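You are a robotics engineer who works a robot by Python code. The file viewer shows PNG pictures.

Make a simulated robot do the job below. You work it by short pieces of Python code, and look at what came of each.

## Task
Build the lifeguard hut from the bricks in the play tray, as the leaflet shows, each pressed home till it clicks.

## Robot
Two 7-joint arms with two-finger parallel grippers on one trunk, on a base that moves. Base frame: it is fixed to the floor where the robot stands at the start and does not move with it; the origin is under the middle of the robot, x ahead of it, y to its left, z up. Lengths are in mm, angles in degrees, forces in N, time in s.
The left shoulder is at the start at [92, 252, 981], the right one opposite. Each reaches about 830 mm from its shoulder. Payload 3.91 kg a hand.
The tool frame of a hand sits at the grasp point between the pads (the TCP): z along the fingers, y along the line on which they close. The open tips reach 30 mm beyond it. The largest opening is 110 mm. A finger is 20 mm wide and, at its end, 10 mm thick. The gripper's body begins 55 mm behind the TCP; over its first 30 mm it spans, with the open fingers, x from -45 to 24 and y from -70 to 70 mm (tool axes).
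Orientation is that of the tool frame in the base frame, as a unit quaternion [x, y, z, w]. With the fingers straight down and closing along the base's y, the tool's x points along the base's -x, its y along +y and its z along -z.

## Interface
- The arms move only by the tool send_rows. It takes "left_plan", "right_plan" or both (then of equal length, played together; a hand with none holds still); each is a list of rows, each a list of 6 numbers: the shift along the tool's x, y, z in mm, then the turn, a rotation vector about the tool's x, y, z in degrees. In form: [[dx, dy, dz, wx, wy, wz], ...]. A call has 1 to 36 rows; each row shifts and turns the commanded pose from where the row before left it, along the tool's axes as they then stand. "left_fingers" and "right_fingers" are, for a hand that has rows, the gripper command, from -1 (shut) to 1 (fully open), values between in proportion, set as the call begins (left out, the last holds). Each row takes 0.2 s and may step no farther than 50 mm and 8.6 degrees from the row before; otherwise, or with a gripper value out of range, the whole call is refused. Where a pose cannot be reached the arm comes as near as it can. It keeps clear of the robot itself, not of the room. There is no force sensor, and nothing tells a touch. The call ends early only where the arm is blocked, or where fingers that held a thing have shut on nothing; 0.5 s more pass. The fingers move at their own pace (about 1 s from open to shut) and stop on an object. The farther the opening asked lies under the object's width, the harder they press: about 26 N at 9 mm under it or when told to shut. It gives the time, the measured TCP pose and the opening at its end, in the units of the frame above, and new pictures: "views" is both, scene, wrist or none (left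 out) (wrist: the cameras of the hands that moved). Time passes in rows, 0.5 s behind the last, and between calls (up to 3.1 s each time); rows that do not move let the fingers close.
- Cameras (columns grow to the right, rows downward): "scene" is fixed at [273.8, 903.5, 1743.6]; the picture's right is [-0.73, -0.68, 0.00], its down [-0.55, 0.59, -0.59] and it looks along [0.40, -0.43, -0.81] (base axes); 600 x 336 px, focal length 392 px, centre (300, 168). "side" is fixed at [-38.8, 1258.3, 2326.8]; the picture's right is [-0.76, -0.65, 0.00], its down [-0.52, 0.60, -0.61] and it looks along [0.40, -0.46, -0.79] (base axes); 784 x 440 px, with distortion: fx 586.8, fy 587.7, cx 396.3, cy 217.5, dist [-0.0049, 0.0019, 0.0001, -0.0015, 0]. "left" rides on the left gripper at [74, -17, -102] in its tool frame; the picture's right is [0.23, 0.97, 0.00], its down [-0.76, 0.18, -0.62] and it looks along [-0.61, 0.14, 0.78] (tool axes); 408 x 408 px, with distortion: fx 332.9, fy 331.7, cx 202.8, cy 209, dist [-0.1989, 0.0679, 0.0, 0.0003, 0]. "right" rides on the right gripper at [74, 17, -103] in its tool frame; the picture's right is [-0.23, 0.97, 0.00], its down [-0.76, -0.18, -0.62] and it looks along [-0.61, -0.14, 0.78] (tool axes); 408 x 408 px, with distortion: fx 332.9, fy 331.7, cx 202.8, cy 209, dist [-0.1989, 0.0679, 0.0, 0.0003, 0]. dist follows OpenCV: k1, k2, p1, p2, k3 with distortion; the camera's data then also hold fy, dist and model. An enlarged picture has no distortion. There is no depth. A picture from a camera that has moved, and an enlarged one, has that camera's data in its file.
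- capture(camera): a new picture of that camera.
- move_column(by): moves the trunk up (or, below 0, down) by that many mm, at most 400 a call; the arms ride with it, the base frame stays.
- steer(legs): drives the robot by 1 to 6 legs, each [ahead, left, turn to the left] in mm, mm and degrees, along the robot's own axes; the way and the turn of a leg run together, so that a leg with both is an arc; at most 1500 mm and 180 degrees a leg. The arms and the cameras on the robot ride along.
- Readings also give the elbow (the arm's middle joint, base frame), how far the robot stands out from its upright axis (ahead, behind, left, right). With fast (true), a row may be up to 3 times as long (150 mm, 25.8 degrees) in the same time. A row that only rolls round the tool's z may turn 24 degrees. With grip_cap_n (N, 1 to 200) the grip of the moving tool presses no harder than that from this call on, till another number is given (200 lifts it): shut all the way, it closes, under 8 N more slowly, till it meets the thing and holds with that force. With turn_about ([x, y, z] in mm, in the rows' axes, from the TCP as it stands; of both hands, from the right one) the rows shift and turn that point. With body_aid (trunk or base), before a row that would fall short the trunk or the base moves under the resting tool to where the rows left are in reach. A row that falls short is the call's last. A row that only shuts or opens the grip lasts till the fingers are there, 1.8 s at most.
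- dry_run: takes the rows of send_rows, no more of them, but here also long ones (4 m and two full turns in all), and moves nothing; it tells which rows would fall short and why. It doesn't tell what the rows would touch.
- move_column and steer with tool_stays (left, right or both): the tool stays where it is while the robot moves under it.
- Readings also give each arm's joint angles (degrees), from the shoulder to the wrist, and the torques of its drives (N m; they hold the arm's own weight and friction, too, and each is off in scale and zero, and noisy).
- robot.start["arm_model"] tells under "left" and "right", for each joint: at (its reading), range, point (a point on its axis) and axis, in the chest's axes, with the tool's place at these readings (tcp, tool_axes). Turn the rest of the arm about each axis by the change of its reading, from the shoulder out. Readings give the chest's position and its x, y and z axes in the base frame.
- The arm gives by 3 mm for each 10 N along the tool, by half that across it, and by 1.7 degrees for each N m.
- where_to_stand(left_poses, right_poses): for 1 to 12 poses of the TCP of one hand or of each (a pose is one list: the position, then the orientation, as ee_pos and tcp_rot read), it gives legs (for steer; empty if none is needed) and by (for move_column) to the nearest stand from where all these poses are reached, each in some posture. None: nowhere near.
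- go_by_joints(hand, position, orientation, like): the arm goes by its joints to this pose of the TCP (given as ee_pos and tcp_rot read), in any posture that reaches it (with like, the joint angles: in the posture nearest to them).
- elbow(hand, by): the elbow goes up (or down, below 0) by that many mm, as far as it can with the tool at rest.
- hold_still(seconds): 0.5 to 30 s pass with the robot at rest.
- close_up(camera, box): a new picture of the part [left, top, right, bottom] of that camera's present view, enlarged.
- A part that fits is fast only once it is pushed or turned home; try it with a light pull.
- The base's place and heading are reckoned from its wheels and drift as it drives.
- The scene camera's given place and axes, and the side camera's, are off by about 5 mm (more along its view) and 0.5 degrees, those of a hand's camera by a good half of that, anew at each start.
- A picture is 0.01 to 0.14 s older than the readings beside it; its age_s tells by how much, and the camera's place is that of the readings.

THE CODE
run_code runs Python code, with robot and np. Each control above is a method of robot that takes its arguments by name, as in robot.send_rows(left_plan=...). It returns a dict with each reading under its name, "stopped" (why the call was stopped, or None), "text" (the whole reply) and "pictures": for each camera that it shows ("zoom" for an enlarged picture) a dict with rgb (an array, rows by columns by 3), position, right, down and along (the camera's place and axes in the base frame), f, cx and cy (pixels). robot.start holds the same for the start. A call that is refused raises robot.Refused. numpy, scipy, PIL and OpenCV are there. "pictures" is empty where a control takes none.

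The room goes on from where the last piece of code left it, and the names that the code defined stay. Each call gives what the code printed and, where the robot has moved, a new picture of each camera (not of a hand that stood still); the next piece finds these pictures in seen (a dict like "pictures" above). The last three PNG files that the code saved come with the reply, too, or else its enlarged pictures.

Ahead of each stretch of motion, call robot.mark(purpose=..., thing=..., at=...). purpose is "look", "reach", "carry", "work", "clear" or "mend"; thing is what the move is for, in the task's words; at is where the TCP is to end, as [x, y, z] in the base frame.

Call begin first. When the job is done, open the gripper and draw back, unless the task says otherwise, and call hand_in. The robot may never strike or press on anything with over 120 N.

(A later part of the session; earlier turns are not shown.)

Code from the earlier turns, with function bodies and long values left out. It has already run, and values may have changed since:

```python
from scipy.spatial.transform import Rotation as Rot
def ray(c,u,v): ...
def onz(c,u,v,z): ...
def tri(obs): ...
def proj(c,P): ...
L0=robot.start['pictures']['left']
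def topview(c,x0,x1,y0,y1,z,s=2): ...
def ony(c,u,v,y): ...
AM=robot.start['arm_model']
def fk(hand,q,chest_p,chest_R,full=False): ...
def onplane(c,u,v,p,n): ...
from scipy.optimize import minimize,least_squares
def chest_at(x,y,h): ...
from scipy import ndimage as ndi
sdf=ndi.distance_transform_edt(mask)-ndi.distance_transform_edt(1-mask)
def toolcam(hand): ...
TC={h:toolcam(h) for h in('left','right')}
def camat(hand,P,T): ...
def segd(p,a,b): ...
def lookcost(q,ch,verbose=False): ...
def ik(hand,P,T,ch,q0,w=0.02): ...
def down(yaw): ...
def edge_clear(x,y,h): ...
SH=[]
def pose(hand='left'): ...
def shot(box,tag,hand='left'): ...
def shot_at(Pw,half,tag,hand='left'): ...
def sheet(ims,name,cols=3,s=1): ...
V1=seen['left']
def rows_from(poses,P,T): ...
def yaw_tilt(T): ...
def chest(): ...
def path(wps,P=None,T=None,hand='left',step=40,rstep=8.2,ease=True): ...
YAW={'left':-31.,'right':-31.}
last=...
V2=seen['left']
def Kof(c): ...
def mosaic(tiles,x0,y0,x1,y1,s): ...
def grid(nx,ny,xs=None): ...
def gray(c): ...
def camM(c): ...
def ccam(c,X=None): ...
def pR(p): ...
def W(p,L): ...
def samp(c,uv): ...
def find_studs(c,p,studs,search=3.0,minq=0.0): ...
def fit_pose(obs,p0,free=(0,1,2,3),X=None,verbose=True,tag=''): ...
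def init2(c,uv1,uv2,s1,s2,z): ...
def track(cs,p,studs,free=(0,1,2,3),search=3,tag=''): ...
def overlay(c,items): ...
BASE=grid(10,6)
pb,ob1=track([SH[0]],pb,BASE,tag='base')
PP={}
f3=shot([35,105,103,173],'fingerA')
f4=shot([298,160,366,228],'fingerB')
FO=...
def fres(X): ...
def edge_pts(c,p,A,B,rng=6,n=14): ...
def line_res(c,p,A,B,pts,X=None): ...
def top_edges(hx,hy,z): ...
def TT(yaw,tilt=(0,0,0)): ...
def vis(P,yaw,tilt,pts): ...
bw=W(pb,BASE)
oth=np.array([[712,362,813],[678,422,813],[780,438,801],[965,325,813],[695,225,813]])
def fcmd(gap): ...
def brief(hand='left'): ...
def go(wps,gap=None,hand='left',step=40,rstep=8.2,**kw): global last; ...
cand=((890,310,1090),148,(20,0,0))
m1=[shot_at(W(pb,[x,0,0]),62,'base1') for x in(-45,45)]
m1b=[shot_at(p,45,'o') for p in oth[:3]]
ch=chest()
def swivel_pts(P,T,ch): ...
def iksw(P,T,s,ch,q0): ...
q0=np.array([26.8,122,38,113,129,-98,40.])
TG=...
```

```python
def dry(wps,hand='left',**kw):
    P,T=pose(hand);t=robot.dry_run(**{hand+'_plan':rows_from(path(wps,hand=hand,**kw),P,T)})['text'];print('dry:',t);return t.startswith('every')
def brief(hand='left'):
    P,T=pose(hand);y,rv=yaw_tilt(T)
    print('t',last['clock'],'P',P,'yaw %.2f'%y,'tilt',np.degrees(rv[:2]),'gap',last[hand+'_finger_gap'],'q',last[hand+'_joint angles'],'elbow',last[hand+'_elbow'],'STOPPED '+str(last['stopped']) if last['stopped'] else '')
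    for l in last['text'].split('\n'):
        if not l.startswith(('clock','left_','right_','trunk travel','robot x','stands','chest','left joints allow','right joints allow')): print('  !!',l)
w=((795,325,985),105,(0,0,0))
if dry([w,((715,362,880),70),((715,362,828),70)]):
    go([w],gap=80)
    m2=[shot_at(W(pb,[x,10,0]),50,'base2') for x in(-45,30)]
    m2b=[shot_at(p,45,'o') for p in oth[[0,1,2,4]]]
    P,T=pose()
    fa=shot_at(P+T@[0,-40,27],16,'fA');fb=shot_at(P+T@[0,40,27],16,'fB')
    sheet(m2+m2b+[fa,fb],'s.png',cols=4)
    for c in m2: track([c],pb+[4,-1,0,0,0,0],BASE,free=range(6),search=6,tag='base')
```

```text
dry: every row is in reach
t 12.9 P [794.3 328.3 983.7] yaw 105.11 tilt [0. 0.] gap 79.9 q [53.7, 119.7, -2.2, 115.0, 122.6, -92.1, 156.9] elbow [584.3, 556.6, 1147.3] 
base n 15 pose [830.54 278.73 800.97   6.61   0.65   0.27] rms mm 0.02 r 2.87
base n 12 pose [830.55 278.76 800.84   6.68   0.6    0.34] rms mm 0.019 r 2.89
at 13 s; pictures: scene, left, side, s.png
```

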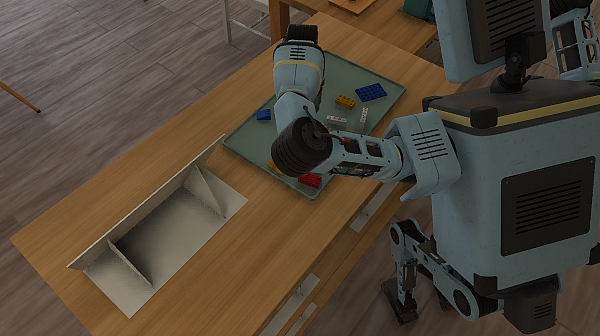

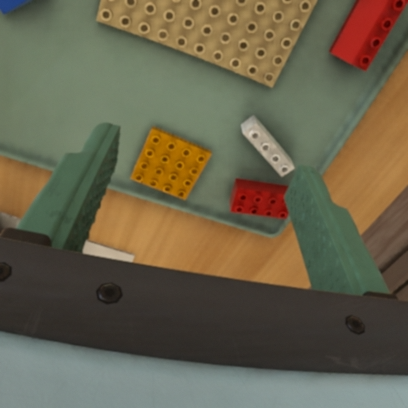

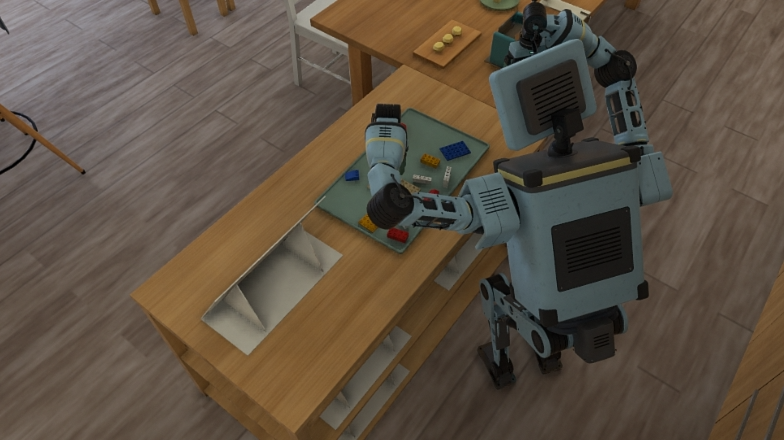

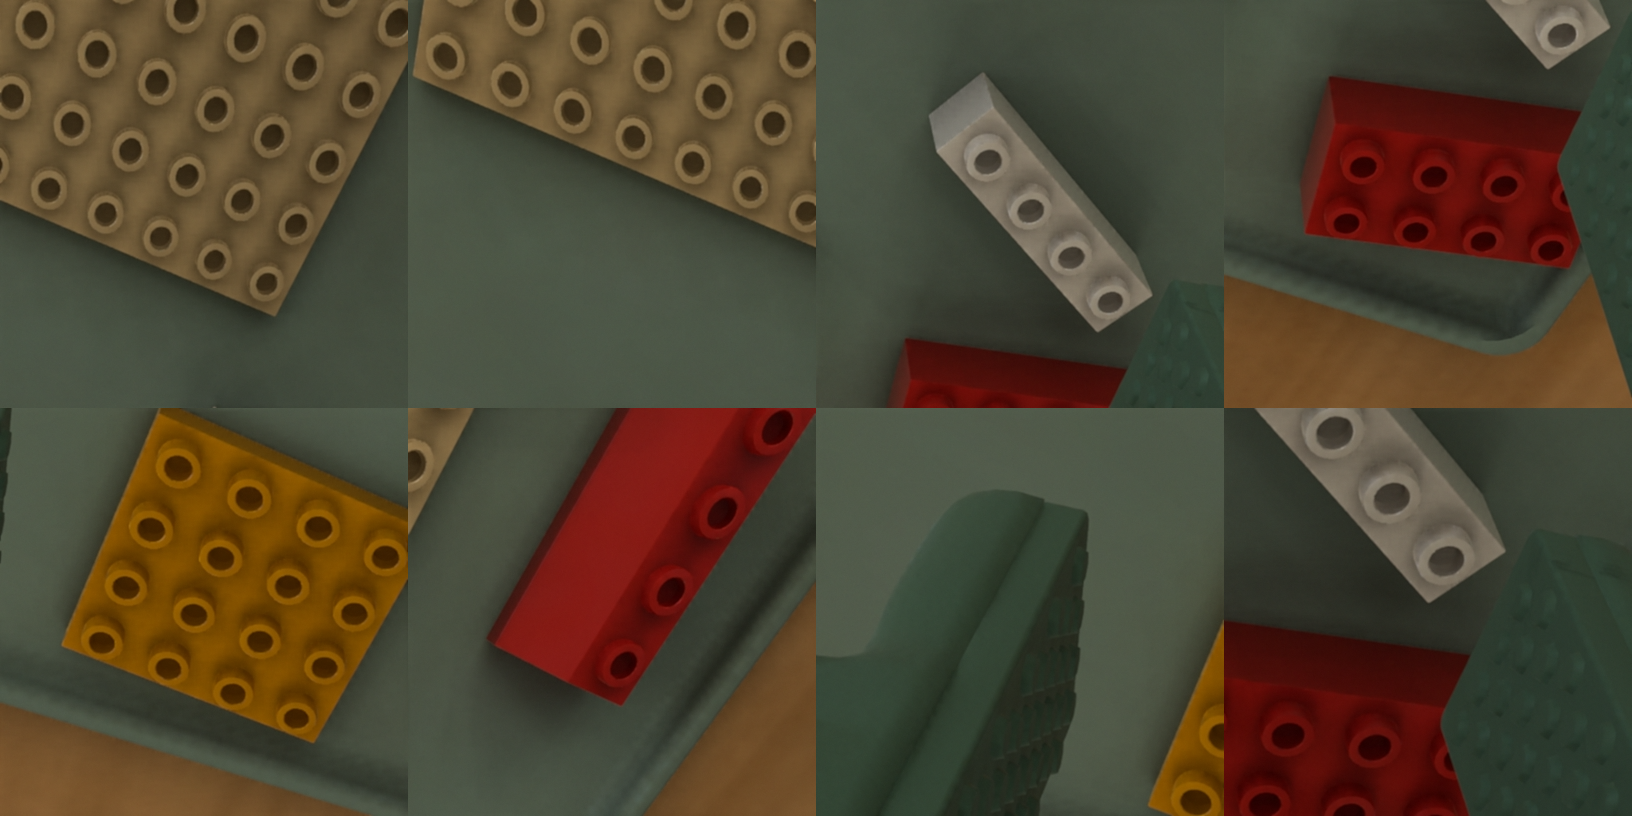

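```python
ST=dict(base=BASE,wA=grid(1,4),wB=grid(1,4),win=grid(1,4),yb=grid(2,4),rb=grid(2,4),yp=grid(4,4),bp=grid(6,4),rs1=grid(2,4,[0]),rs2=grid(2,4,[1]),bs=grid(3,2,[0]))
OB={}
OB['base']=ob1+track(m1,pb+[7.7,-2.3,1,0,0,0],BASE,free=range(6),search=2,tag='b1')[1]+track(m2,pb+[7.5,1.5,0,0,0,0],BASE,free=range(6),search=2,tag='b2')[1]
PP['base']=pb.copy()
p,o1=track([m1b[1]],init2(m1b[1],(170,158),(310,284),(8,24),(-8,-24),814.5),ST['rb'],tag='rb1')
PP['rb'],o2=track([m2b[1]],init2(m2b[1],(122,224),(139,167),(8,-24),(-8,-24),814.5),ST['rb'],tag='rb2')
p,o3=track([m1b[2]],init2(m1b[2],(139,141),(374,301),(24,-24),(-24,24),802),ST['yp'],tag='yp1')
PP['yp'],o4=track([m2b[2]],init2(m2b[2],(101,234),(385,149),(24,-24),(-24,24),801.5),ST['yp'],tag='yp2')
p,o1=track([m1b[1]],init2(m1b[1],(170,158),(310,284),(8,-24),(-8,24),814.5),ST['rb'],tag='rb1')
OB['rb']=o1+o2;OB['yp']=o3+o4
PP['wB'],OB['wB']=track([m2b[0]],init2(m2b[0],(171,161),(294,301),(0,-24),(0,24),814.5),ST['wB'],tag='wB')
PP['rs1'],OB['rs1']=track([m2b[3]],init2(m2b[3],(216,257),(366,19),(-8,24),(-8,-24),814),ST['rs1'],tag='rs1')
for k,c in [('win',SH[1]),('wA',SH[2]),('yb',SH[3])]: OB[k]=track([c],PP[k],ST[k],tag=k)[1]
PP['rs2'],OB['rs2']=track([SH[4]],init2(SH[4],(256,212),(206,292),(-8,24),(-8,-8),813.8)+[0,0,0,0,0,0],grid(2,4,[0]),tag='rs2 try')
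HH=dict(base=6.4,wA=19.2,wB=19.2,win=38.4,yb=19.2,rb=19.2,yp=6.4,bp=6.4,rs1=19.2,rs2=19.2,bs=19.2)
def group(obs):
    g={}
    for o in obs: g.setdefault(id(o['c']),[]).append(o)
    return [(v[0]['c'],np.array([o['s'] for o in v]),np.array([o['uv'] for o in v])) for v in g.values()]
def bundle(keys,X0,sp=0.25,sr=0.05,extra=None):
    G={k:group(OB[k]) for k in keys};clk=sorted({g[0]['clock'] for k in keys for g in G[k]});nk=len(keys)
    def unpack(x):
        ps={k:np.r_[x[9+3*i:11+3*i],x[6]+HH[k]+np.radians(x[7])*(x[10+3*i]-277)-np.radians(x[8])*(x[9+3*i]-827),x[11+3*i],x[7],x[8]] for i,k in enumerate(keys)}
        return x[:6],ps,x[9+3*nk:].reshape(-1,6)
    def f(x):
        X,ps,N=unpack(x);out=[]
        for k in keys:
            for c,s,uv in G[k]:
                n=N[clk.index(c['clock'])];w=W(ps[k],s);w=(w-c['P'])@Rot.from_rotvec(np.radians(n[3:])).as_matrix()+c['P']-n[:3]
                out.append(((proj(ccam(c,X),w)-uv)/0.2).ravel())
        out+= [N[:,:3].ravel()/sp,N[:,3:].ravel()/sr,x[7:9]/0.1,X[:3]/5,X[3:]/0.5]
        if extra: out.append(extra(X))
        return np.concatenate(out)
    x0=np.r_[X0,794.6,0,0,np.concatenate([PP[k][[0,1,3]] for k in keys]),np.zeros(6*len(clk))]
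    r=least_squares(f,x0);X,ps,N=unpack(r.x);sd=np.sqrt(np.diag(np.linalg.inv(r.jac.T@r.jac)))
    print('cost',r.cost,'n',len(r.fun),'X',X,'sd',sd[:9],'tool shift',TC['left'][1]@X[:3],'tool rot',TC['left'][1]@X[3:],'floor+stud',r.x[6:9])
    for t,n in zip(clk,N): print('  view',t,n)
    return X,ps
X,ps=bundle(['base','rb','yp','wB','rs1','win','wA','yb'],np.zeros(6))
for k in ps: print(k,ps[k])
for c,uv,L in FO:
    print(c['T'].T@(onplane(ccam(c,X),*uv,c['P']+c['T']@np.array(L),c['T'][:,1])-c['P']),c['T'].T@(onplane(ccam(c,X),*uv,c['P']+c['T']@np.array(L),c['T'][:,0])-c['P']))
```

```text
b1 n 40 pose [830.84 274.93 802.3    6.8   -0.06   0.36] rms mm 0.027 r 2.86
b2 n 27 pose [830.54 278.76 800.84   6.65   0.59   0.36] rms mm 0.026 r 2.88
rb1 n 2 pose [672.07 416.25 817.04 -34.37   0.     0.  ] rms mm 0.0 r 2.86
rb2 n 7 pose [671.21 420.74 815.17 108.76   0.     0.  ] rms mm 0.019 r 2.87
yp1 n 16 pose [774.82 428.85 802.76  92.2    0.     0.  ] rms mm 0.039 r 2.88
yp2 n 16 pose [774.75 432.76 802.29  92.08   0.     0.  ] rms mm 0.031 r 2.89
rb1 n 8 pose [672.12 416.25 817.1  108.84   0.     0.  ] rms mm 0.04 r 2.86
wB n 4 pose [701.22 364.85 815.11  70.19   0.     0.  ] rms mm 0.019 r 2.89
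rs1 n 3 pose [692.43 229.7  814.28   7.9    0.     0.  ] rms mm 0.007 r 2.88
win n 4 pose [708.27 129.68 832.94  28.01   0.     0.  ] rms mm 0.01 r 2.92
wA n 4 pose [771.49 188.16 813.8  -61.22   0.     0.  ] rms mm 0.014 r 2.92
yb n 8 pose [805.46 101.61 813.82 -77.4    0.     0.  ] rms mm 0.018 r 2.92
rs2 try n 3 pose [990.13  63.08 815.5   43.38   0.     0.  ] rms mm 0.011 r 2.88
cost 52.17937594530154 n 412 X [ 3.67 -4.65 12.6   0.28 -0.14  0.03] sd [0.27 0.86 1.22 0.05 0.11 0.13 1.44 0.04 0.04] tool shift [-3.29  4.53 12.74] tool rot [0.15 0.25 0.11] floor+stud [781.83  -0.     0.1 ]
  view 2.7 [ 0.04  0.13  0.55  0.02 -0.04 -0.05]
  view 10.3 [-0.61  0.19 -0.56  0.09 -0.07 -0.  ]
  view 12.9 [ 0.57 -0.32  0.01 -0.04  0.07  0.02]
base [826.73 279.34 788.23   6.57  -0.     0.1 ]
rb [667.51 421.67 801.31 108.76  -0.     0.1 ]
yp [771.11 433.65 788.32  92.04  -0.     0.1 ]
wB [697.33 365.82 801.26  70.15  -0.     0.1 ]
rs1 [688.48 230.5  801.28   7.67  -0.     0.1 ]
win [711.72 132.03 820.44  27.86  -0.     0.1 ]
wA [775.02 190.38 801.13 -61.35  -0.     0.1 ]
yb [808.72 103.77 801.07 -77.51  -0.     0.1 ]
[ -7.39 -55.    61.43] [ 10.   -45.19  26.  ]
[-29.8  -55.    61.01] [-10.   -46.41  30.07]
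[ 8.99 55.   26.62] [10.   53.83 24.59]
[-8.42 55.   26.82] [-10.    56.42  29.27]
at 13 s; pictures: none, as the robot has not moved
```

```python
FO2=[(f3,(306.3,106.5),1,-1),(f3,(304,318.7),-1,-1),(f4,(174.7,78.5),1,1),(f4,(76.2,255.3),-1,1),(fa,(271,103),1,-1),(fb,(310,121.5),1,1),(fb,(216.5,312),-1,1)]
def tcam(c,X=None):
    d=dict(c);p,R=TC['left'];d.update(position=p,right=R[:,0],down=R[:,1],along=R[:,2]);return ccam(d,X)
for c in (SH[0],f3,m1[0],fa):
    print(c['clock'],c['T'].T@(c['position']-c['P']),np.degrees(Rot.from_matrix(c['T'].T@camM(c)@TC['left'][1].T).as_rotvec()))
print(TC['left'][0])
def fres2(X,a,b,cz=29.7):
    return np.concatenate([proj(tcam(c,X),[sx*a,sy*(c['gap']/2+b),cz])[0]-uv for c,uv,sx,sy in FO2])
r_=least_squares(lambda x:np.r_[fres2(x[:6],x[6],x[7])/2,x[3:6]/0.4],np.r_[np.zeros(6),9.7,0.5]);print(r_.x,TC['left'][1]@r_.x[:3],TC['left'][1]@r_.x[3:6],r_.fun*2)
print(np.sqrt(np.diag(np.linalg.inv(r_.jac.T@r_.jac))))
aF,bF=r_.x[6:]
X,ps=bundle(['base','rb','yp','wB','rs1','win','wA','yb'],np.zeros(6),sp=1.0,sr=0.2,extra=lambda X:fres2(X,aF,bF)/5)
for k in ps: print(k,ps[k])
print(fres2(X,aF,bF))
```

```text
2.7 [  74.7   -16.34 -102.6 ] [0.01 0.18 0.19]
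8.4 [  70.53  -17.44 -103.43] [-0.14  0.18  0.15]
10.3 [  71.08  -19.2  -102.76] [-0.19  0.13  0.17]
12.9 [  73.18  -15.14 -103.1 ] [-0.03 -0.01  0.21]
[  75.21  -15.19 -102.68]
[-4.58 -1.84 -0.4   0.04 -0.02 -0.11  9.81  1.41] [ 0.59 -4.85  0.83] [ 0.09  0.02 -0.07] [-0.45  0.17 -0.1  -1.47  0.02 -0.34 -1.    0.3   0.42  1.64  0.67 -1.31  0.31  0.95  0.22 -0.11 -0.55]
[0.93 0.99 1.31 0.36 0.31 0.1  0.11 0.44]
cost 116.61517586045835 n 426 X [-2.81 -0.8   0.59  0.4  -0.52  0.15] sd [0.45 0.36 0.44 0.12 0.16 0.13 0.7  0.08 0.08] tool shift [-0.4  -2.8   0.96] tool rot [0.39 0.32 0.45] floor+stud [793.94  -0.01   0.01]
  view 2.7 [ 8.73  4.24  0.83  0.17 -0.37 -0.19]
  view 10.3 [-3.98 -3.   -1.32 -0.07 -0.1  -0.1 ]
  view 12.9 [-4.76 -1.22  0.4  -0.06  0.29 -0.1 ]
base [829.78 277.33 800.34   6.1   -0.01   0.01]
rb [671.67 420.98 813.15 108.29  -0.01   0.01]
yp [775.4  432.08 800.32  91.57  -0.01   0.01]
wB [701.04 364.89 813.15  69.68  -0.01   0.01]
rs1 [691.09 229.61 813.19   7.2   -0.01   0.01]
win [713.46 131.04 832.4   27.38  -0.01   0.01]
wA [777.28 188.82 813.17 -61.84  -0.01   0.01]
yb [810.27 101.93 813.19 -78.    -0.01   0.01]
[-11.39  -0.26  -8.41  -0.46   0.05  -6.57   0.28  -2.96 -10.37   0.11  -1.83  -7.37  -0.54  -2.11]
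at 13 s; pictures: none, as the robot has not moved
```

```python
L0['P']=np.array(robot.start['left_ee_pos']);L0['T']=Rot.from_quat(robot.start['left_tcp_rot']).as_matrix();L0['clock']=0
cs=[L0,SH[0],f3,m1[0],fa]
A=np.vstack([np.c_[c['T'],np.eye(3)] for c in cs]);b=np.concatenate([c['position']-c['P'] for c in cs])
x=np.linalg.lstsq(A,b,rcond=None)[0];print(x,(b-A@x).reshape(-1,3))
for c in cs: print(c['clock'],c['position']-c['P']-c['T']@[74,-17,-102], c['position'], c['P'])
print(V1['position'],V2['position'],seen['left']['position'])
for c in SH[-8:]+m1+m1b: print(c['clock'],c['position'],c['along']*100,c['age_s'])
r=robot.capture(camera='left');print(r['text'],r.keys(),r['pictures']['left']['position'])
print(last['text'])
print(fk('left',last['left_joint angles'],*chest())[0])
```

```text
[  73.45  -16.49 -100.38   -1.4     0.72    2.91] [[-0.35  0.58 -0.6 ]
 [ 0.41  0.06 -0.69]
 [-0.8  -1.35  0.76]
 [ 0.7   1.51  0.71]
 [ 0.03 -0.81 -0.19]]
0 [-1.2   1.8   0.69] [ 320.3  333.6 1143. ] [ 395.3  349.  1040.2]
2.7 [-0.26  0.93  0.6 ] [ 688.   245.2 1142.8] [ 760.4  220.6 1040.2]
8.4 [-2.96  0.26  2.33] [1059.4  496.2 1217.9] [ 984.   572.9 1151.5]
10.3 [-1.44  2.74  2.08] [ 986.   298.8 1195.7] [ 913.8  357.6 1110.2]
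12.9 [-2.01  0.31  1.1 ] [ 828.   261.6 1086.8] [794.3 328.3 983.7]
[ 688.   245.2 1142.8] [1059.4  496.2 1217.9] [ 828.   261.6 1086.8]
12.9 [ 828.   261.6 1086.8] [-29.45  55.13 -78.05] 0.098
12.9 [ 828.   261.6 1086.8] [-29.45  55.13 -78.05] 0.098
12.9 [ 828.   261.6 1086.8] [-29.45  55.13 -78.05] 0.098
12.9 [ 828.   261.6 1086.8] [-29.45  55.13 -78.05] 0.098
12.9 [ 828.   261.6 1086.8] [-29.45  55.13 -78.05] 0.098
12.9 [ 828.   261.6 1086.8] [-29.45  55.13 -78.05] 0.098
12.9 [ 828.   261.6 1086.8] [-29.45  55.13 -78.05] 0.098
12.9 [ 828.   261.6 1086.8] [-29.45  55.13 -78.05] 0.098
10.3 [ 986.   298.8 1195.7] [-60.55  47.92 -63.54] 0.108
10.3 [ 986.   298.8 1195.7] [-60.55  47.92 -63.54] 0.108
10.3 [ 986.   298.8 1195.7] [-60.55  47.92 -63.54] 0.108
10.3 [ 986.   298.8 1195.7] [-60.55  47.92 -63.54] 0.108
10.3 [ 986.   298.8 1195.7] [-60.55  47.92 -63.54] 0.108
taken dict_keys(['stopped', 'text', 'taken', 'pictures']) [ 828.   261.6 1086.8]
clock: 12.9
left_ee_pos: [794.3, 328.3, 983.7]
left_tcp_rot: [0.794, -0.608, 0.0, 0.0]
left_finger_gap: 79.9
left_joint angles: [53.7, 119.7, -2.2, 115.0, 122.6, -92.1, 156.9]
left_joint torques: [4.93, 12.81, 7.13, -4.39, 0.0, 0.0, -0.05]
left_elbow: [584.3, 556.6, 1147.3]
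right_ee_pos: [648.8, -160.7, 1122.1]
right_tcp_rot: [0.27, 0.963, 0.0, 0.001]
right_finger_gap: 110.0
right_joint angles: [160.2, 9.1, -79.9, 67.1, -63.0, 115.2, -112.8]
right_joint torques: [13.94, 2.68, 9.3, -2.4, 0.0, -0.01, 0.11]
right_elbow: [411.6, -298.4, 1169.3]
left joints allow a turn about the tool's z of: [340.0, -30.0]
trunk travel left (down, up): [-240.0, 274.0]
robot x, y, heading: [240.1, 127.8, -31.1]
stands out: [545.0, 322.0, 619.0, 348.0]
chest position: [306.5, 88.6, 991.7]
chest axes: [[0.6846, -0.4162, -0.5984], [0.5194, 0.8545, -0.0001], [0.5114, -0.3108, 0.8012]]
[794.41 328.32 982.04]
at 13 s; pictures: none, as the robot has not moved
```

```python
p1,oa=track(m1,pb+[-8.1,-4.2,1,0,0,0],BASE,free=range(6),search=2,tag='b1')
p2,ob_=track(m2,pb+[-8.3,-0.3,0,0,0,0],BASE,free=range(6),search=2,tag='b2')
sheet([overlay(c,[(p,BASE,(80,48,-4.2,-10.6))]) for c,p in [(m1[0],p1),(m2[0],p2),(SH[0],pb)]],'o.png')
OB['base']=ob1+oa+ob_
TC['left']=(np.array([74,-17,-102.]),TC['left'][1])
Rm=Rot.from_matrix([c['T'].T@camM(c) for c in cs]).mean().as_matrix();print(Rm.T*100)
TC['left']=(np.array([74,-17,-102.]),Rm)
keys=['base','rb','yp','wB','rs1','win','wA','yb']
X,ps=bundle(keys,np.zeros(6),sp=0.3,sr=0.1)
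r_=least_squares(lambda x:np.r_[fres2(np.r_[x[:3],X[3:]],x[3],x[4])/2],np.r_[np.zeros(3),9.7,0.5]);print('fingers:',r_.x,Rm@r_.x[:3],r_.fun*2)
X,ps=bundle(keys,np.zeros(6),sp=0.7,sr=0.15,extra=lambda X:fres2(X,aF,bF)/5)
for k in ps: print(k,ps[k])
print(fres2(X,aF,bF))
```

```text
b1 n 43 pose [814.95 273.03 802.41   6.8   -0.07   0.35] rms mm 0.026 r 2.86
b2 n 31 pose [814.64 276.91 800.95   6.65   0.52   0.32] rms mm 0.025 r 2.88
[[ 22.69  97.39  -0.03]
 [-76.13  17.72 -62.38]
 [-60.74  14.18  78.16]]
cost 39.10733612034076 n 426 X [-2.53 -0.08 -2.94  0.26 -0.12 -0.03] sd [0.38 1.12 1.68 0.07 0.16 0.2  1.93 0.05 0.06] tool shift [ 1.27 -2.9  -2.24] tool rot [0.17 0.22 0.05] floor+stud [796.94   0.03   0.05]
  view 2.7 [-0.01  0.03  0.57  0.06 -0.08 -0.06]
  view 10.3 [-0.41  0.12 -0.67  0.12 -0.11 -0.01]
  view 12.9 [ 0.42 -0.14  0.1  -0.03  0.05  0.02]
fingers: [-2.3  -1.27 -1.18  9.81  1.36] [ 1.16 -2.63 -0.13] [-1.21  2.86 -0.07  1.75  0.27 -3.28  0.25 -1.24 -0.4   3.55  0.27 -3.79  1.01 -0.13]
cost 32.2702917575003 n 440 X [-2.66 -1.27 -1.25  0.24  0.03 -0.21] sd [0.38 0.31 0.43 0.1  0.13 0.12 0.56 0.07 0.07] tool shift [ 1.13 -2.99 -0.18] tool rot [ 0.16  0.21 -0.18] floor+stud [794.95   0.01   0.02]
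  view 2.7 [ 0.05 -0.08  0.69  0.04 -0.07 -0.06]
  view 10.3 [-0.56  0.07 -0.79  0.1  -0.05  0.  ]
  view 12.9 [ 0.51  0.    0.1  -0.07  0.03  0.03]
base [819.27 275.54 801.35   6.86   0.01   0.02]
rb [675.18 419.   814.23 109.05   0.01   0.02]
yp [778.75 431.49 801.39  92.33   0.01   0.02]
wB [705.29 363.3  814.21  70.44   0.01   0.02]
rs1 [697.12 227.91 814.2    7.96   0.01   0.02]
win [704.93 127.63 833.39  28.14   0.01   0.02]
wA [767.98 186.32 814.17 -61.06   0.01   0.02]
yb [802.12  99.84 814.14 -77.22   0.01   0.02]
[-0.68  0.16 -0.48 -0.89  0.16 -1.15 -0.49  0.26  0.2   1.51  0.74 -2.06  0.71  0.99]
at 13 s; pictures: o.png
```

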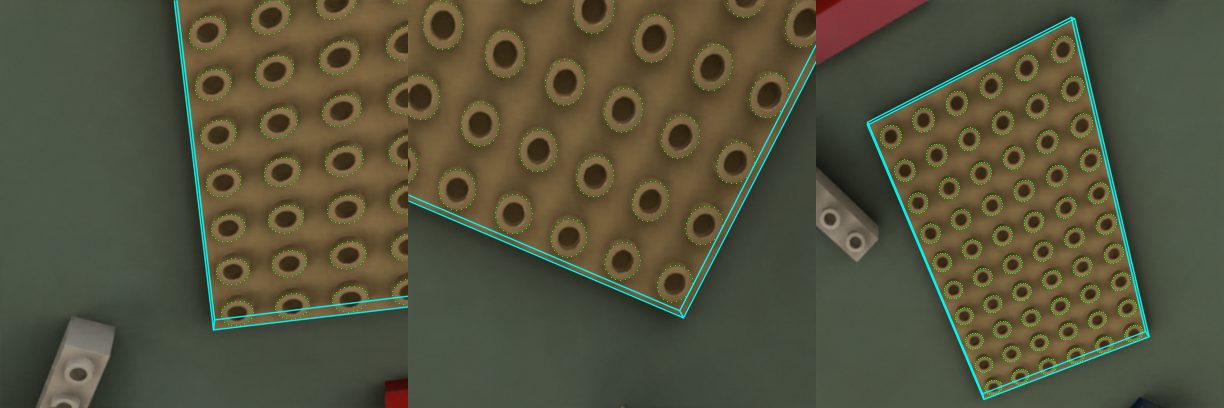

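```python
XC=X.copy();PP.update(ps);SHt=4.2;FLOOR=794.95-SHt
pose_rep=lambda hand='left':(np.array(last[hand+'_ee_pos'],float),Rot.from_quat(last[hand+'_tcp_rot']).as_matrix())
_pc={}
def pose(hand='left'):
    if hand!='left': return pose_rep(hand)
    if _pc.get('t')!=last['clock']:
        c=last['pictures'].get('left') if last.get('pictures') else None
        if c is None: c=robot.capture(camera='left')['pictures']['left']
        T=camM(c)@Rm.T;_pc.update(t=last['clock'],P=c['position']-T@TC['left'][0],T=T)
    return _pc['P'].copy(),_pc['T'].copy()
def brief(hand='left'):
    P,T=pose(hand);y,rv=yaw_tilt(T);Pr,Tr=pose_rep(hand);yr,rvr=yaw_tilt(Tr)
    print('t',last['clock'],'P',P,'yaw %.2f'%y,'tilt',np.degrees(rv[:2]),'| rep',Pr,'%.2f'%yr,np.degrees(rvr[:2]),'gap',last[hand+'_finger_gap'],'q',np.round(last[hand+'_joint angles']).astype(int),'STOPPED '+str(last['stopped']) if last['stopped'] else '')
    for l in last['text'].split('\n'):
        if not l.startswith(('clock','left_','right_','trunk travel','robot x','stands','chest','left joints allow','right joints allow')): print('  !!',l)
p=PP['wB']
go([((p[0]+12,p[1]-5,895),p[3]+5),((p[0],p[1],858),p[3])],gap=76)
c=shot_at(p[:3],42,'wB');P,T=pose()
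c2=shot_at(PP['rb'][:3],42,'rb')
pn,o=track([c],p,ST['wB'],tag='wB')
sheet([overlay(c,[(pn,ST['wB'],(7.85,31.85,-SHt,-SHt-19.2))]),c,c2],'s.png')
```

```text
t 14.4 P [706.12 363.19 858.24] yaw 70.29 tilt [-0.34  0.07] | rep [707.9 361.6 857. ] 70.30 [-0.23  0.12] gap 76.0 q [ 84 122 -46 140 109 -77 126] 
wB n 4 pose [704.43 363.12 813.22  70.6    0.01   0.02] rms mm 0.015 r 2.89
at 14 s; pictures: scene, left, side, s.png
```

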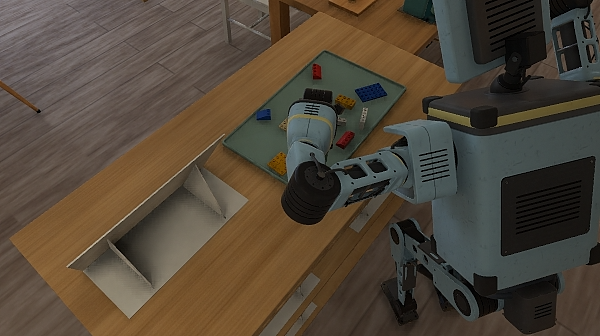

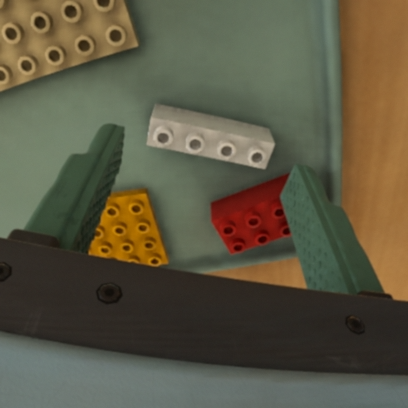

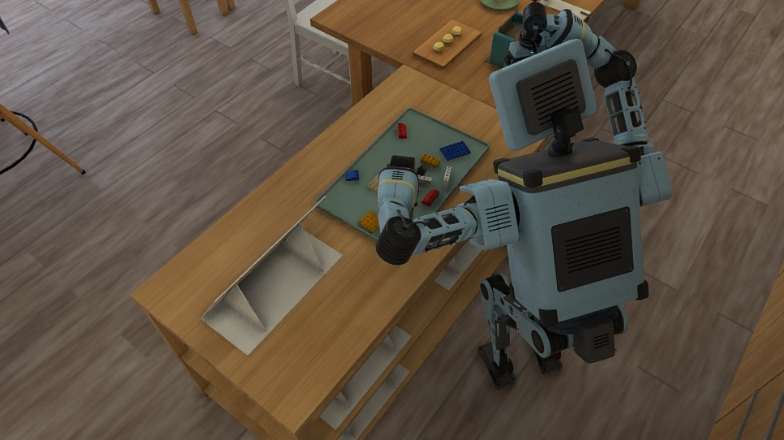

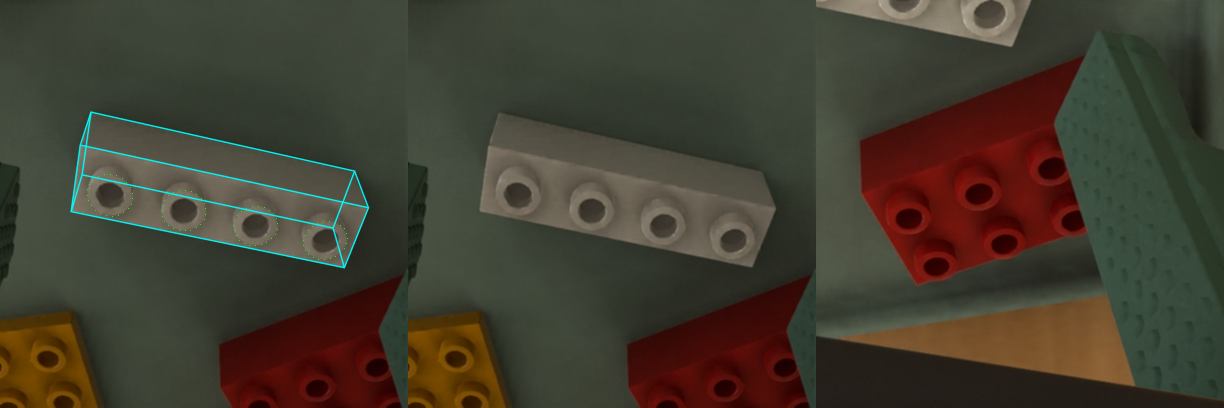

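```python
OB['wB']+=o
DIM=dict(base=(80,48),wA=(8,32),wB=(8,32),win=(8,32),yb=(16,32),rb=(16,32),yp=(32,32),bp=(48,32),rs1=(16,32),rs2=(16,32),bs=(24,16))
GAPE=0.15
def edges_of(k,sh=None,g=None):
    sh=SHt if sh is None else sh;g=GAPE if g is None else g
    hx,hy=DIM[k][0]-g,DIM[k][1]-g;zt=-sh;zb=-sh-HH[k];x0,x1=-hx,hx
    if k in('rs1','bs'): x1=-DIM[k][0]+16
    if k=='rs2': x0=0
    E=[((-hx,-hy,zb),(-hx,hy,zb))]
    if k!='rs2': E.append(((x0,-hy,zt),(x0,hy,zt)))
    if k not in('rs1','bs'): E.append(((x1,-hy,zt),(x1,hy,zt)))
    return E
ep=[edge_pts(c,pn,*e,rng=3,n=25) for e in edges_of('wB')]
r_=least_squares(lambda x:np.concatenate([line_res(c,pn,*e,pt) for e,pt in zip(edges_of('wB',x[0],x[1]),ep)]),[4.2,.15],loss='soft_l1',f_scale=0.3);print('stud h, gap',r_.x,[np.median(f) for f in np.split(r_.fun,3)])
def grip(gap,n=1,**kw):
    global last
    last=robot.send_rows(left_plan=[[0]*6]*n,left_fingers=fcmd(gap),**kw);brief()
zg=pn[2]-SHt-19.2+8+30
go([((pn[0],pn[1],zg),pn[3])],step=16)
c1=shot_at(pn[:3],40,'wB');pa,o=track([c1],pn,ST['wB'],tag='before')
grip(0)
c2=shot_at(pn[:3],40,'wB');pg,o=track([c2],pn,ST['wB'],tag='gripped')
def intool(p):
    P,T=pose();Rl=(T@np.diag([-1,1,-1.])).T
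    return np.r_[Rl@(p[:3]-P),np.degrees(Rot.from_matrix(Rl@pR(p)).as_rotvec())[[2,0,1]]]
print('in tool',intool(pg))
sheet([c1,c2],'s.png',s=1.5)
```

```text
stud h, gap [4.15 0.23] [np.float64(0.17387421282826412), np.float64(-0.26385613513384787), np.float64(0.018853979230668304)]
t 15.8 P [706.24 363.35 827.82] yaw 70.74 tilt [-0.01 -0.21] | rep [708.  361.3 826.6] 70.78 [ 0.04 -0.25] gap 76.0 q [ 81 121 -50 142 103 -72 129] 
before n 4 pose [705.98 363.53 812.92  70.43   0.01   0.02] rms mm 0.017 r 2.93
t 16.8 P [706.32 363.39 827.95] yaw 70.74 tilt [ 0.01 -0.2 ] | rep [708.  361.4 826.7] 70.78 [ 0.07 -0.09] gap 62.5 q [ 81 121 -50 142 103 -73 129] 
gripped n 4 pose [706.62 363.42 813.18  70.71   0.01   0.02] rms mm 0.023 r 2.92
in tool [  0.1   -0.22 -14.77  -0.03   0.21   0.08]
at 17 s; pictures: scene, left, side, s.png
```

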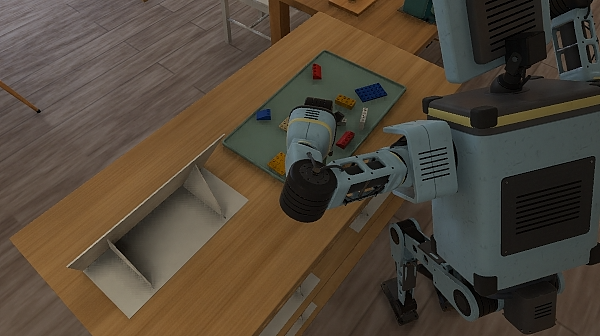

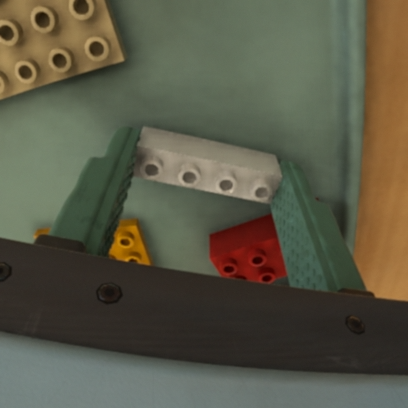

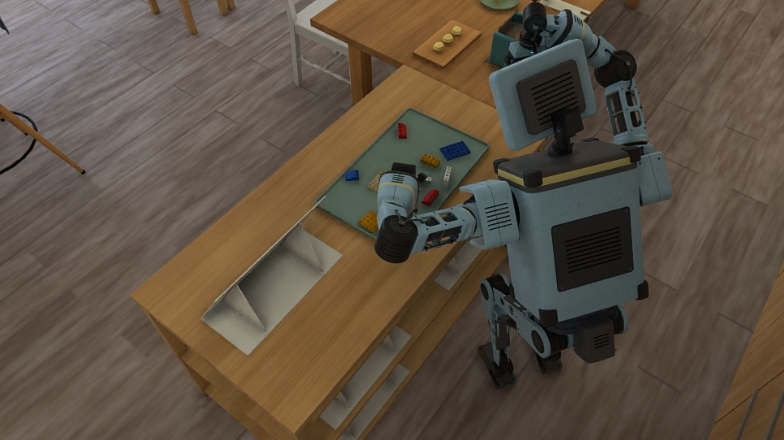

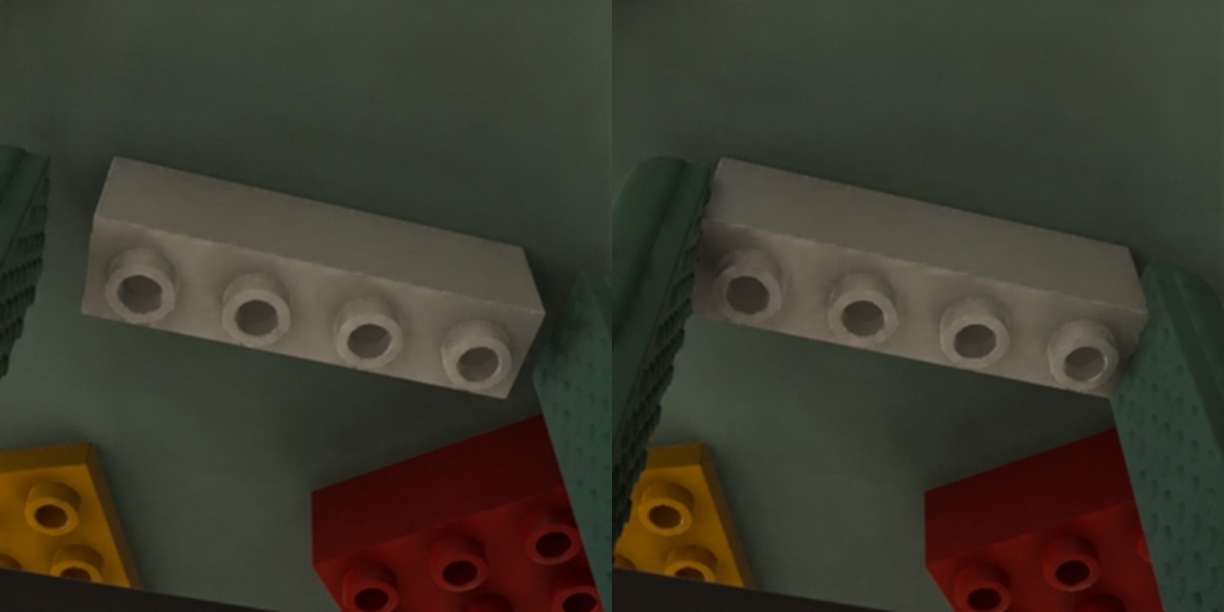

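```python
def arc(P1,yaw1,zc,up=None,dn=None,tilt=(0,0,0),vstep=30,rstep=8.0):
    """flowing path: straight up to 'up', over at height zc, straight down from 'dn' to P1"""
    P0,T0=pose();y0,rv0=yaw_tilt(T0);y0+=360*round((YAW['left']-y0)/360);P1=np.array(P1,float)
    up=max(P0[2],zc-12) if up is None else up;dn=max(P1[2],zc-12) if dn is None else dn
    s=np.linspace(0,1,200);h=3*s*s-2*s**3;zk=(zc*8-up-dn)/6
    z=(1-s)**3*up+3*s*(1-s)*zk+s**3*dn
    a=np.r_[P0,y0,np.degrees(rv0)];b=np.r_[P1,yaw1,tilt]
    K=a+(b-a)*h[:,None];K[:,2]=z;K=np.vstack([a,K,b])
    d=np.maximum(np.linalg.norm(np.diff(K[:,:3],axis=0)*[1,1,1.8],axis=1)/vstep,np.linalg.norm(np.diff(K[:,3:],axis=0),axis=1)/rstep);cum=np.r_[0,np.cumsum(d+1e-9)]
    n=max(2,int(np.ceil(cum[-1]-0.9)));w=np.r_[0.5,np.ones(n),0.4];u=np.cumsum(w)/w.sum()*cum[-1]
    Q=np.stack([np.interp(u,cum,K[:,i]) for i in range(7)],1)
    return [(k[:3],k[3],k[4:]) for k in Q]
LOC=dict(base=(0,0,0),wB=(-56,0,19.2),wA=(24,0,19.2),bp=(-16,0,25.6),bs=(56,0,19.2),rb=(-48,0,44.8),yb=(-48,0,64),win=(-8,0,64),yp=(-32,0,70.4),rs1=(-16,0,89.6),rs2=(-48,0,89.6))
def seat(k,pb_): return np.r_[W(pb_,LOC[k]),pb_[3:]]
def tool_for(ph,pt):
    """tool pose that takes the held part from pose ph to pose pt"""
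    P,T=pose();Rd=pR(pt)@pR(ph).T;P2=pt[:3]+Rd@(P-ph[:3]);y,rv=yaw_tilt(Rd@T);y+=360*round((YAW['left']-y)/360)
    return P2,y,np.degrees(rv)
def fit_full(cs,p,k,free=range(6),search=2,tag=''):
    free=list(free);p,obs=track(cs,p,ST[k],search=search,tag=tag+' studs');G=group(obs)
    for rng in (4,2):
        EP=[(c,e,edge_pts(c,p,*e,rng=rng,n=24)) for c in cs for e in edges_of(k)];EP=[e for e in EP if len(e[2])>3]
        def f(x):
            q=p.copy();q[free]=x
            return np.concatenate([((proj(ccam(c),W(q,s))-uv)*4).ravel() for c,s,uv in G]+[line_res(c,q,*e,pt) for c,e,pt in EP])
        r=least_squares(f,p[free],loss='cauchy',f_scale=0.6);p=p.copy();p[free]=r.x
    print(tag,'full',p,'med res',round(float(np.median(np.abs(r.fun))),2));return p
pgf=fit_full([c2],pg,'wB',tag='grip');pf0=fit_full([c1],pa,'wB',tag='before')
def carried(ph):
    P,T=pose();return (T.T@(ph[:3]-P),T.T@pR(ph))
def held_pose(H):
    P,T=pose();R=T@H[1];y,rv=yaw_tilt(R@np.diag([-1,1,-1.]));return np.r_[P+T@H[0],y,np.degrees(rv[:2])]
H=carried(pg);pbase=PP['base'].copy()
P2,y2,t2=tool_for(pg,seat('wB',pbase)+[0,0,10,0,0,0])
robot.mark(purpose='carry',thing='white 1x4 brick',at=(P2-[0,0,10]).tolist())
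go(arc(P2,y2,865,up=853,dn=848,tilt=t2))
ph=held_pose(H)
ch_=shot_at(ph[:3]-[0,0,8],38,'held')
cb=[shot_at(W(pbase,[-72,y,0]),30,'b') for y in(-24,24)]+[shot_at(W(pbase,[-16,0,0]),36,'b')]
ph=fit_full([ch_],ph,'wB',tag='held');print('in tool',intool(ph))
pbn,o=track(cb+[ch_],pbase,BASE,free=range(6),tag='base')
sheet([ch_]+[overlay(c,[(pbn,[x['s'] for x in o if x['c'] is c],None)]) for c in cb],'s.png',cols=4)
```

```text
grip studs n 4 pose [706.62 363.42 813.19  70.68   0.01   0.02] rms mm 0.02 r 2.92
grip full [706.66 363.48 812.94  70.97   0.82   0.58] med res 0.19
before studs n 4 pose [705.98 363.51 812.95  70.44   0.01   0.02] rms mm 0.017 r 2.94
before full [705.99 363.69 812.58  70.67   0.49   0.39] med res 0.18
t 19.5 P [762.72 266.73 844.47] yaw 6.75 tilt [0.19 0.1 ] | rep [764.  266.4 842.2] 6.88 [0.23 0.01] gap 62.5 q [  77   84  -27  132   95 -104   84] 
held studs n 4 pose [762.78 266.52 830.04   6.63   0.39   0.2 ] rms mm 0.035 r 2.95
held full [762.69 267.22 829.77   6.55   0.49  -0.24] med res 0.16
in tool [  0.05   0.44 -14.7   -0.2    0.25  -0.37]
base n 45 pose [818.56 275.76 801.02   6.86  -0.04   0.07] rms mm 0.171 r 2.91
at 19 s; pictures: scene, left, side, s.png
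```

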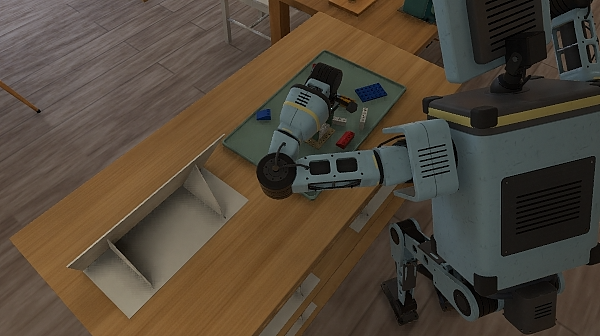

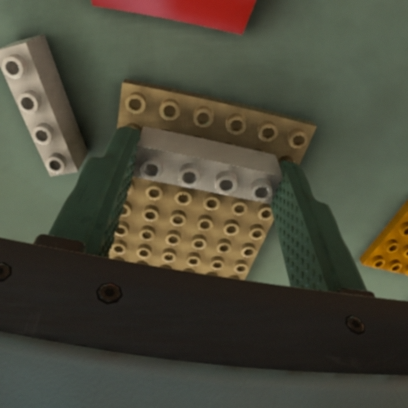

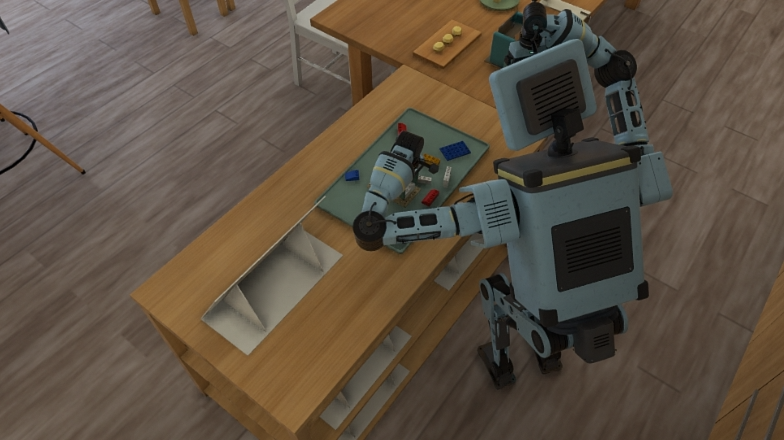

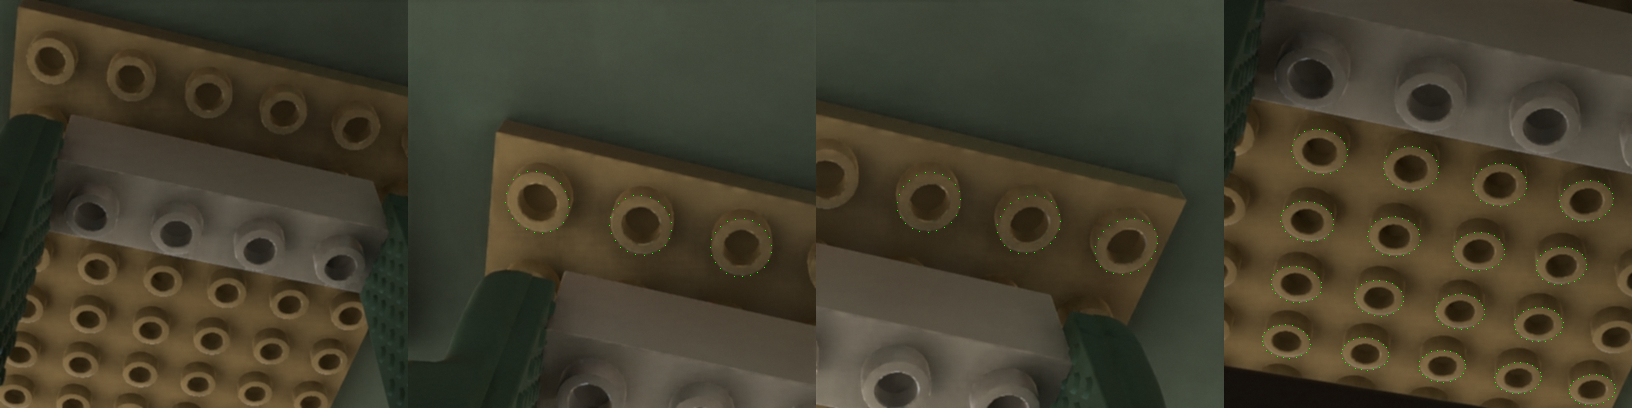

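```python
def fit_pose(obs,p0,free=(0,1,2,3),X=None,verbose=True,tag=''):
    free=list(free);p=p0.copy()
    for it in range(4):
        G=[(ccam(c,X),s,uv,np.linalg.norm(W(p0,s)-c['position'],axis=1)[:,None]/c['f']) for c,s,uv in group(obs)]
        g={}
        for o in obs: g.setdefault(id(o['c']),[]).append(o)
        ordered=[o for v in g.values() for o in v]
        def f(x):
            q=p0.copy();q[free]=x
            return np.concatenate([((proj(c,W(q,s))-uv)*k).ravel() for c,s,uv,k in G])
        r=least_squares(f,p[free],loss='soft_l1',f_scale=0.08);p[free]=r.x
        e=np.linalg.norm(r.fun.reshape(-1,2),axis=1);thr=max(0.15,0.5*e.max())
        if e.max()<0.15 or len(obs)<=3: break
        obs[:]=[o for o,x in zip(ordered,e) if x<thr]
        if len(obs)<2: obs[:]=ordered;break
    if verbose: print(tag,'n',len(obs),'pose',p,'rms',round(float(np.sqrt(np.mean(r.fun**2))),3))
    return p
def fit_full(cs,p,k,search=2,tag='',sig=(0.3,0.15,1.0)):
    p0=p.copy();p,obs=track(cs,p,ST[k],search=search,tag=tag+' studs');G=group(obs)
    for rng in (5,2.5):
        EP=[(c,e,edge_pts(c,p,*e,rng=rng,n=24)) for c in cs for e in edges_of(k)];EP=[e for e in EP if len(e[2])>3]
        def er(q): return np.concatenate([line_res(c,q,*e,pt) for c,e,pt in EP]) if EP else np.zeros(0)
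        w=1/np.sqrt(1+(er(p)/2)**2)
        for it in range(3):
            def f(q): return np.concatenate([((proj(ccam(c),W(q,s))-uv)/0.25).ravel() for c,s,uv in G]+[er(q)*w/1.5,np.degrees(Rot.from_matrix(pR(p0).T@pR(q)).as_rotvec())[[2,0,1]]/sig])
            p=least_squares(f,p).x;w=1/np.sqrt(1+(er(p)/0.7)**2)
    print(tag,'full',p,'edge res',round(float(np.median(np.abs(er(p)))),2));return p
def rel(ph,pt):
    R=pR(pt);return np.r_[R.T@(ph[:3]-pt[:3]),np.degrees(Rot.from_matrix(R.T@pR(ph)).as_rotvec())[[2,0,1]]]
def relb(k,ph,pt):
    r=rel(ph,pt);b=[0,0,-SHt-HH[k]];r[:3]=pR(pt).T@(W(ph,b)-W(pt,b));return r
ph=held_pose(H)
hs=[shot_at(W(ph,[-2,y,-8]),19,'held') for y in(-16,16)]
ph=fit_full(hs+[ch_],ph,'wB',tag='held');print('in tool',intool(ph))
pbn,o=track(cb+[ch_],pbase,BASE,free=range(6),tag='base')
print('bottom rel to seat',relb('wB',ph,seat('wB',pbn)))
sheet([overlay(c,[(ph,ST['wB'],(7.85,31.85,-SHt,-SHt-19.2))]) for c in hs],'s.png',s=1.3)
print(last['left_joint torques'],last['left_elbow'])
```

```text
held studs n 8 pose [762.85 266.55 829.91   6.62   0.39   0.2 ] rms 0.028
held full [762.9  266.57 829.81   6.69   0.5    0.26] edge res 0.51
in tool [  0.18  -0.23 -14.66  -0.06   0.32   0.13]
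base n 44 pose [818.56 275.76 801.02   6.86  -0.03   0.06] rms 0.031
bottom rel to seat [-0.45 -2.26  9.53 -0.17  0.55  0.14]
[6.29, 10.35, 7.39, -1.06, 0.18, 0.06, -0.08] [667.7, 548.0, 961.8]
at 19 s; pictures: s.png
```

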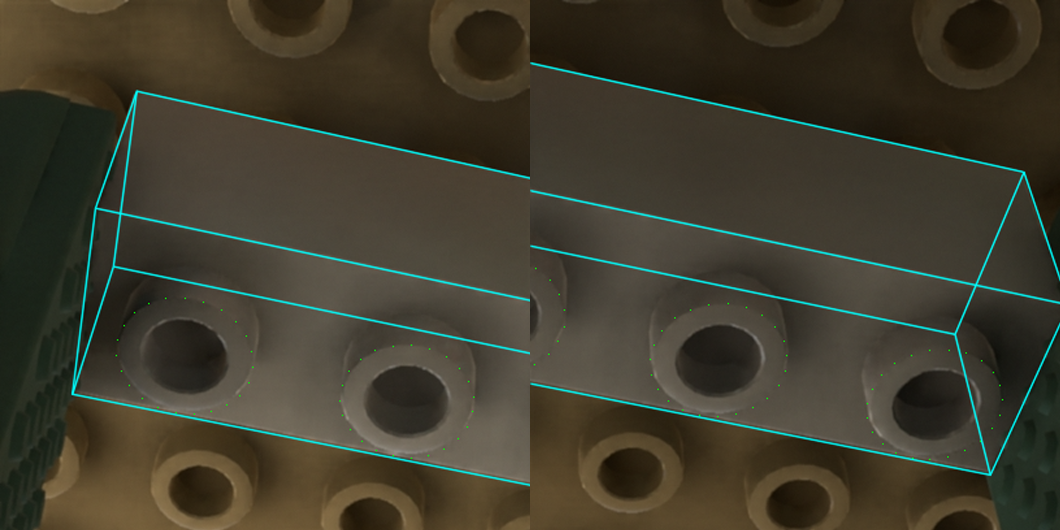

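```python
PLACED=['base']
def ref_studs():
    S=[]
    for k in PLACED:
        for s in ST[k]+np.array(LOC[k]):
            if not any(LOC[j][2]>LOC[k][2] and abs(s[0]-LOC[j][0])<DIM[j][0] and abs(s[1]-LOC[j][1])<DIM[j][1] for j in PLACED): S.append(s)
    return np.array(S)
def hits(o,Pts,c,R,lo,hi):
    o=(o-c)@R;d=(Pts-c)@R-o
    with np.errstate(divide='ignore',invalid='ignore'):
        t1=(np.array(lo)-o)/d;t2=(np.array(hi)-o)/d
    tn=np.minimum(t1,t2).max(1);tf=np.maximum(t1,t2).min(1);return (tn<tf)&(tn<0.999)&(tf>0)
def visible(Pw,k=None,ph=None,pb_=None):
    P,T=pose();cam=ccam(camat('left',P,T));o=cam['position'];g=last['left_finger_gap']/2;ok=np.ones(len(Pw),bool)
    for dlt in ([3.6,0,0],[-3.6,0,0],[0,3.6,0],[0,-3.6,0]):
        Q=Pw+dlt
        ok&=~hits(o,Q,P,T,[-10.5,g,-60],[10.5,g+14,30.5])&~hits(o,Q,P,T,[-10.5,-g-14,-60],[10.5,-g,30.5])
        if k: ok&=~hits(o,Q,ph[:3],pR(ph),[-DIM[k][0],-DIM[k][1],-SHt-HH[k]],[DIM[k][0],DIM[k][1],-3.5])
        if pb_ is not None:
            for j in PLACED[1:]: ok&=~hits(o,Q,W(pb_,LOC[j]),pR(pb_),[-DIM[j][0],-DIM[j][1],-SHt-HH[j]],[DIM[j][0],DIM[j][1],-3.5])
        uv=proj(cam,Q);ok&=(uv[:,0]>2)&(uv[:,0]<406)&(uv[:,1]>2)&(uv[:,1]<234+uv[:,0]*0.15)
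    return ok
def cover(Pw,size,tag,maxn=6):
    cam=ccam(camat('left',*pose()));uv=proj(cam,Pw);m=size/2-13;left=np.ones(len(uv),bool);out=[]
    cand=np.array([(u,v) for u in np.arange(size/2,408-size/2+1,4) for v in np.arange(size/2,300,4)])
    inside=(np.abs(uv[None]-cand[:,None])<m).all(2)
    while left.any() and len(out)<maxn:
        sc=(inside&left).sum(1)
        if sc.max()==0: break
        i=sc.argmax();sel=inside[i]&left;ctr=np.clip(np.round((uv[sel].min(0)+uv[sel].max(0))/2),size/2,408-size/2)
        out.append(shot([ctr[0]-size/2,ctr[1]-size/2,ctr[0]+size/2,ctr[1]+size/2],tag));left&=~inside[i]
    return out
def measure(k,show=True,bfree=range(6)):
    global ph,pbn,pbase,H,hs,cb
    ph=held_pose(H);sw=W(ph,ST[k]);v=visible(sw)
    hs=cover(np.vstack([sw[v],W(ph,[[-DIM[k][0],y*DIM[k][1],-SHt-HH[k]] for y in(-.7,0,.7)])]),84,'held')
    ph=fit_full(hs,ph,k,tag='held');H=carried(ph)
    S=ref_studs();v=visible(W(pbase,S),k,ph,pbase);cb=cover(W(pbase,S[v]),100,'ref')
    pbn,o=track(cb,pbase,S[v],free=bfree,tag='ref');pbase=pbn.copy()
    r=relb(k,ph,seat(k,pbn));print('  in tool',intool(ph),'\n  BOTTOM rel seat',r)
    if show: sheet([shot_at(W(ph,[-4,0,-14]),50,'v')],'s.png',s=1.4)
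    return r
def nudge(k,dz,n=2,gain=1.0):
    global last
    pt=seat(k,pbn);pt[:3]=W(pt,[0,0,dz]);P2,y2,t2=tool_for(ph,pt);P,T=pose()
    row=np.array(rows_from([(P2,TT(y2,t2))],P,T)[0]);row[[0,1,3,4,5]]*=gain;print('row',row)
    last=robot.send_rows(left_plan=[(row/n).tolist()]*n);brief()
nudge('wB',5.2)
measure('wB');print(last['left_joint torques'])
```

```text
row [-0.35  2.61  4.34  0.55 -0.14 -0.17]
t 20.3 P [760.71 269.95 839.78] yaw 6.72 tilt [-0.55  0.22] | rep [763.8 269.4 839.2] 6.88 [-0.46  0.09] gap 62.5 q [  76   86  -27  132   96 -100   83] 
held studs n 4 pose [760.86 269.6  825.12   6.73  -0.36   0.33] rms 0.012
held full [760.87 269.6  825.09   6.77  -0.29   0.34] edge res 1.61
ref n 23 pose [816.72 275.51 800.74   6.79  -0.13   0.14] rms 0.033
  in tool [  0.19  -0.23 -14.7    0.05   0.27   0.09] 
  BOTTOM rel seat [-0.31  0.64  5.   -0.02 -0.14  0.22]
[6.93, 10.05, 7.54, -1.06, 0.05, -0.12, -0.09]
at 20 s; pictures: scene, left, side, s.png
```

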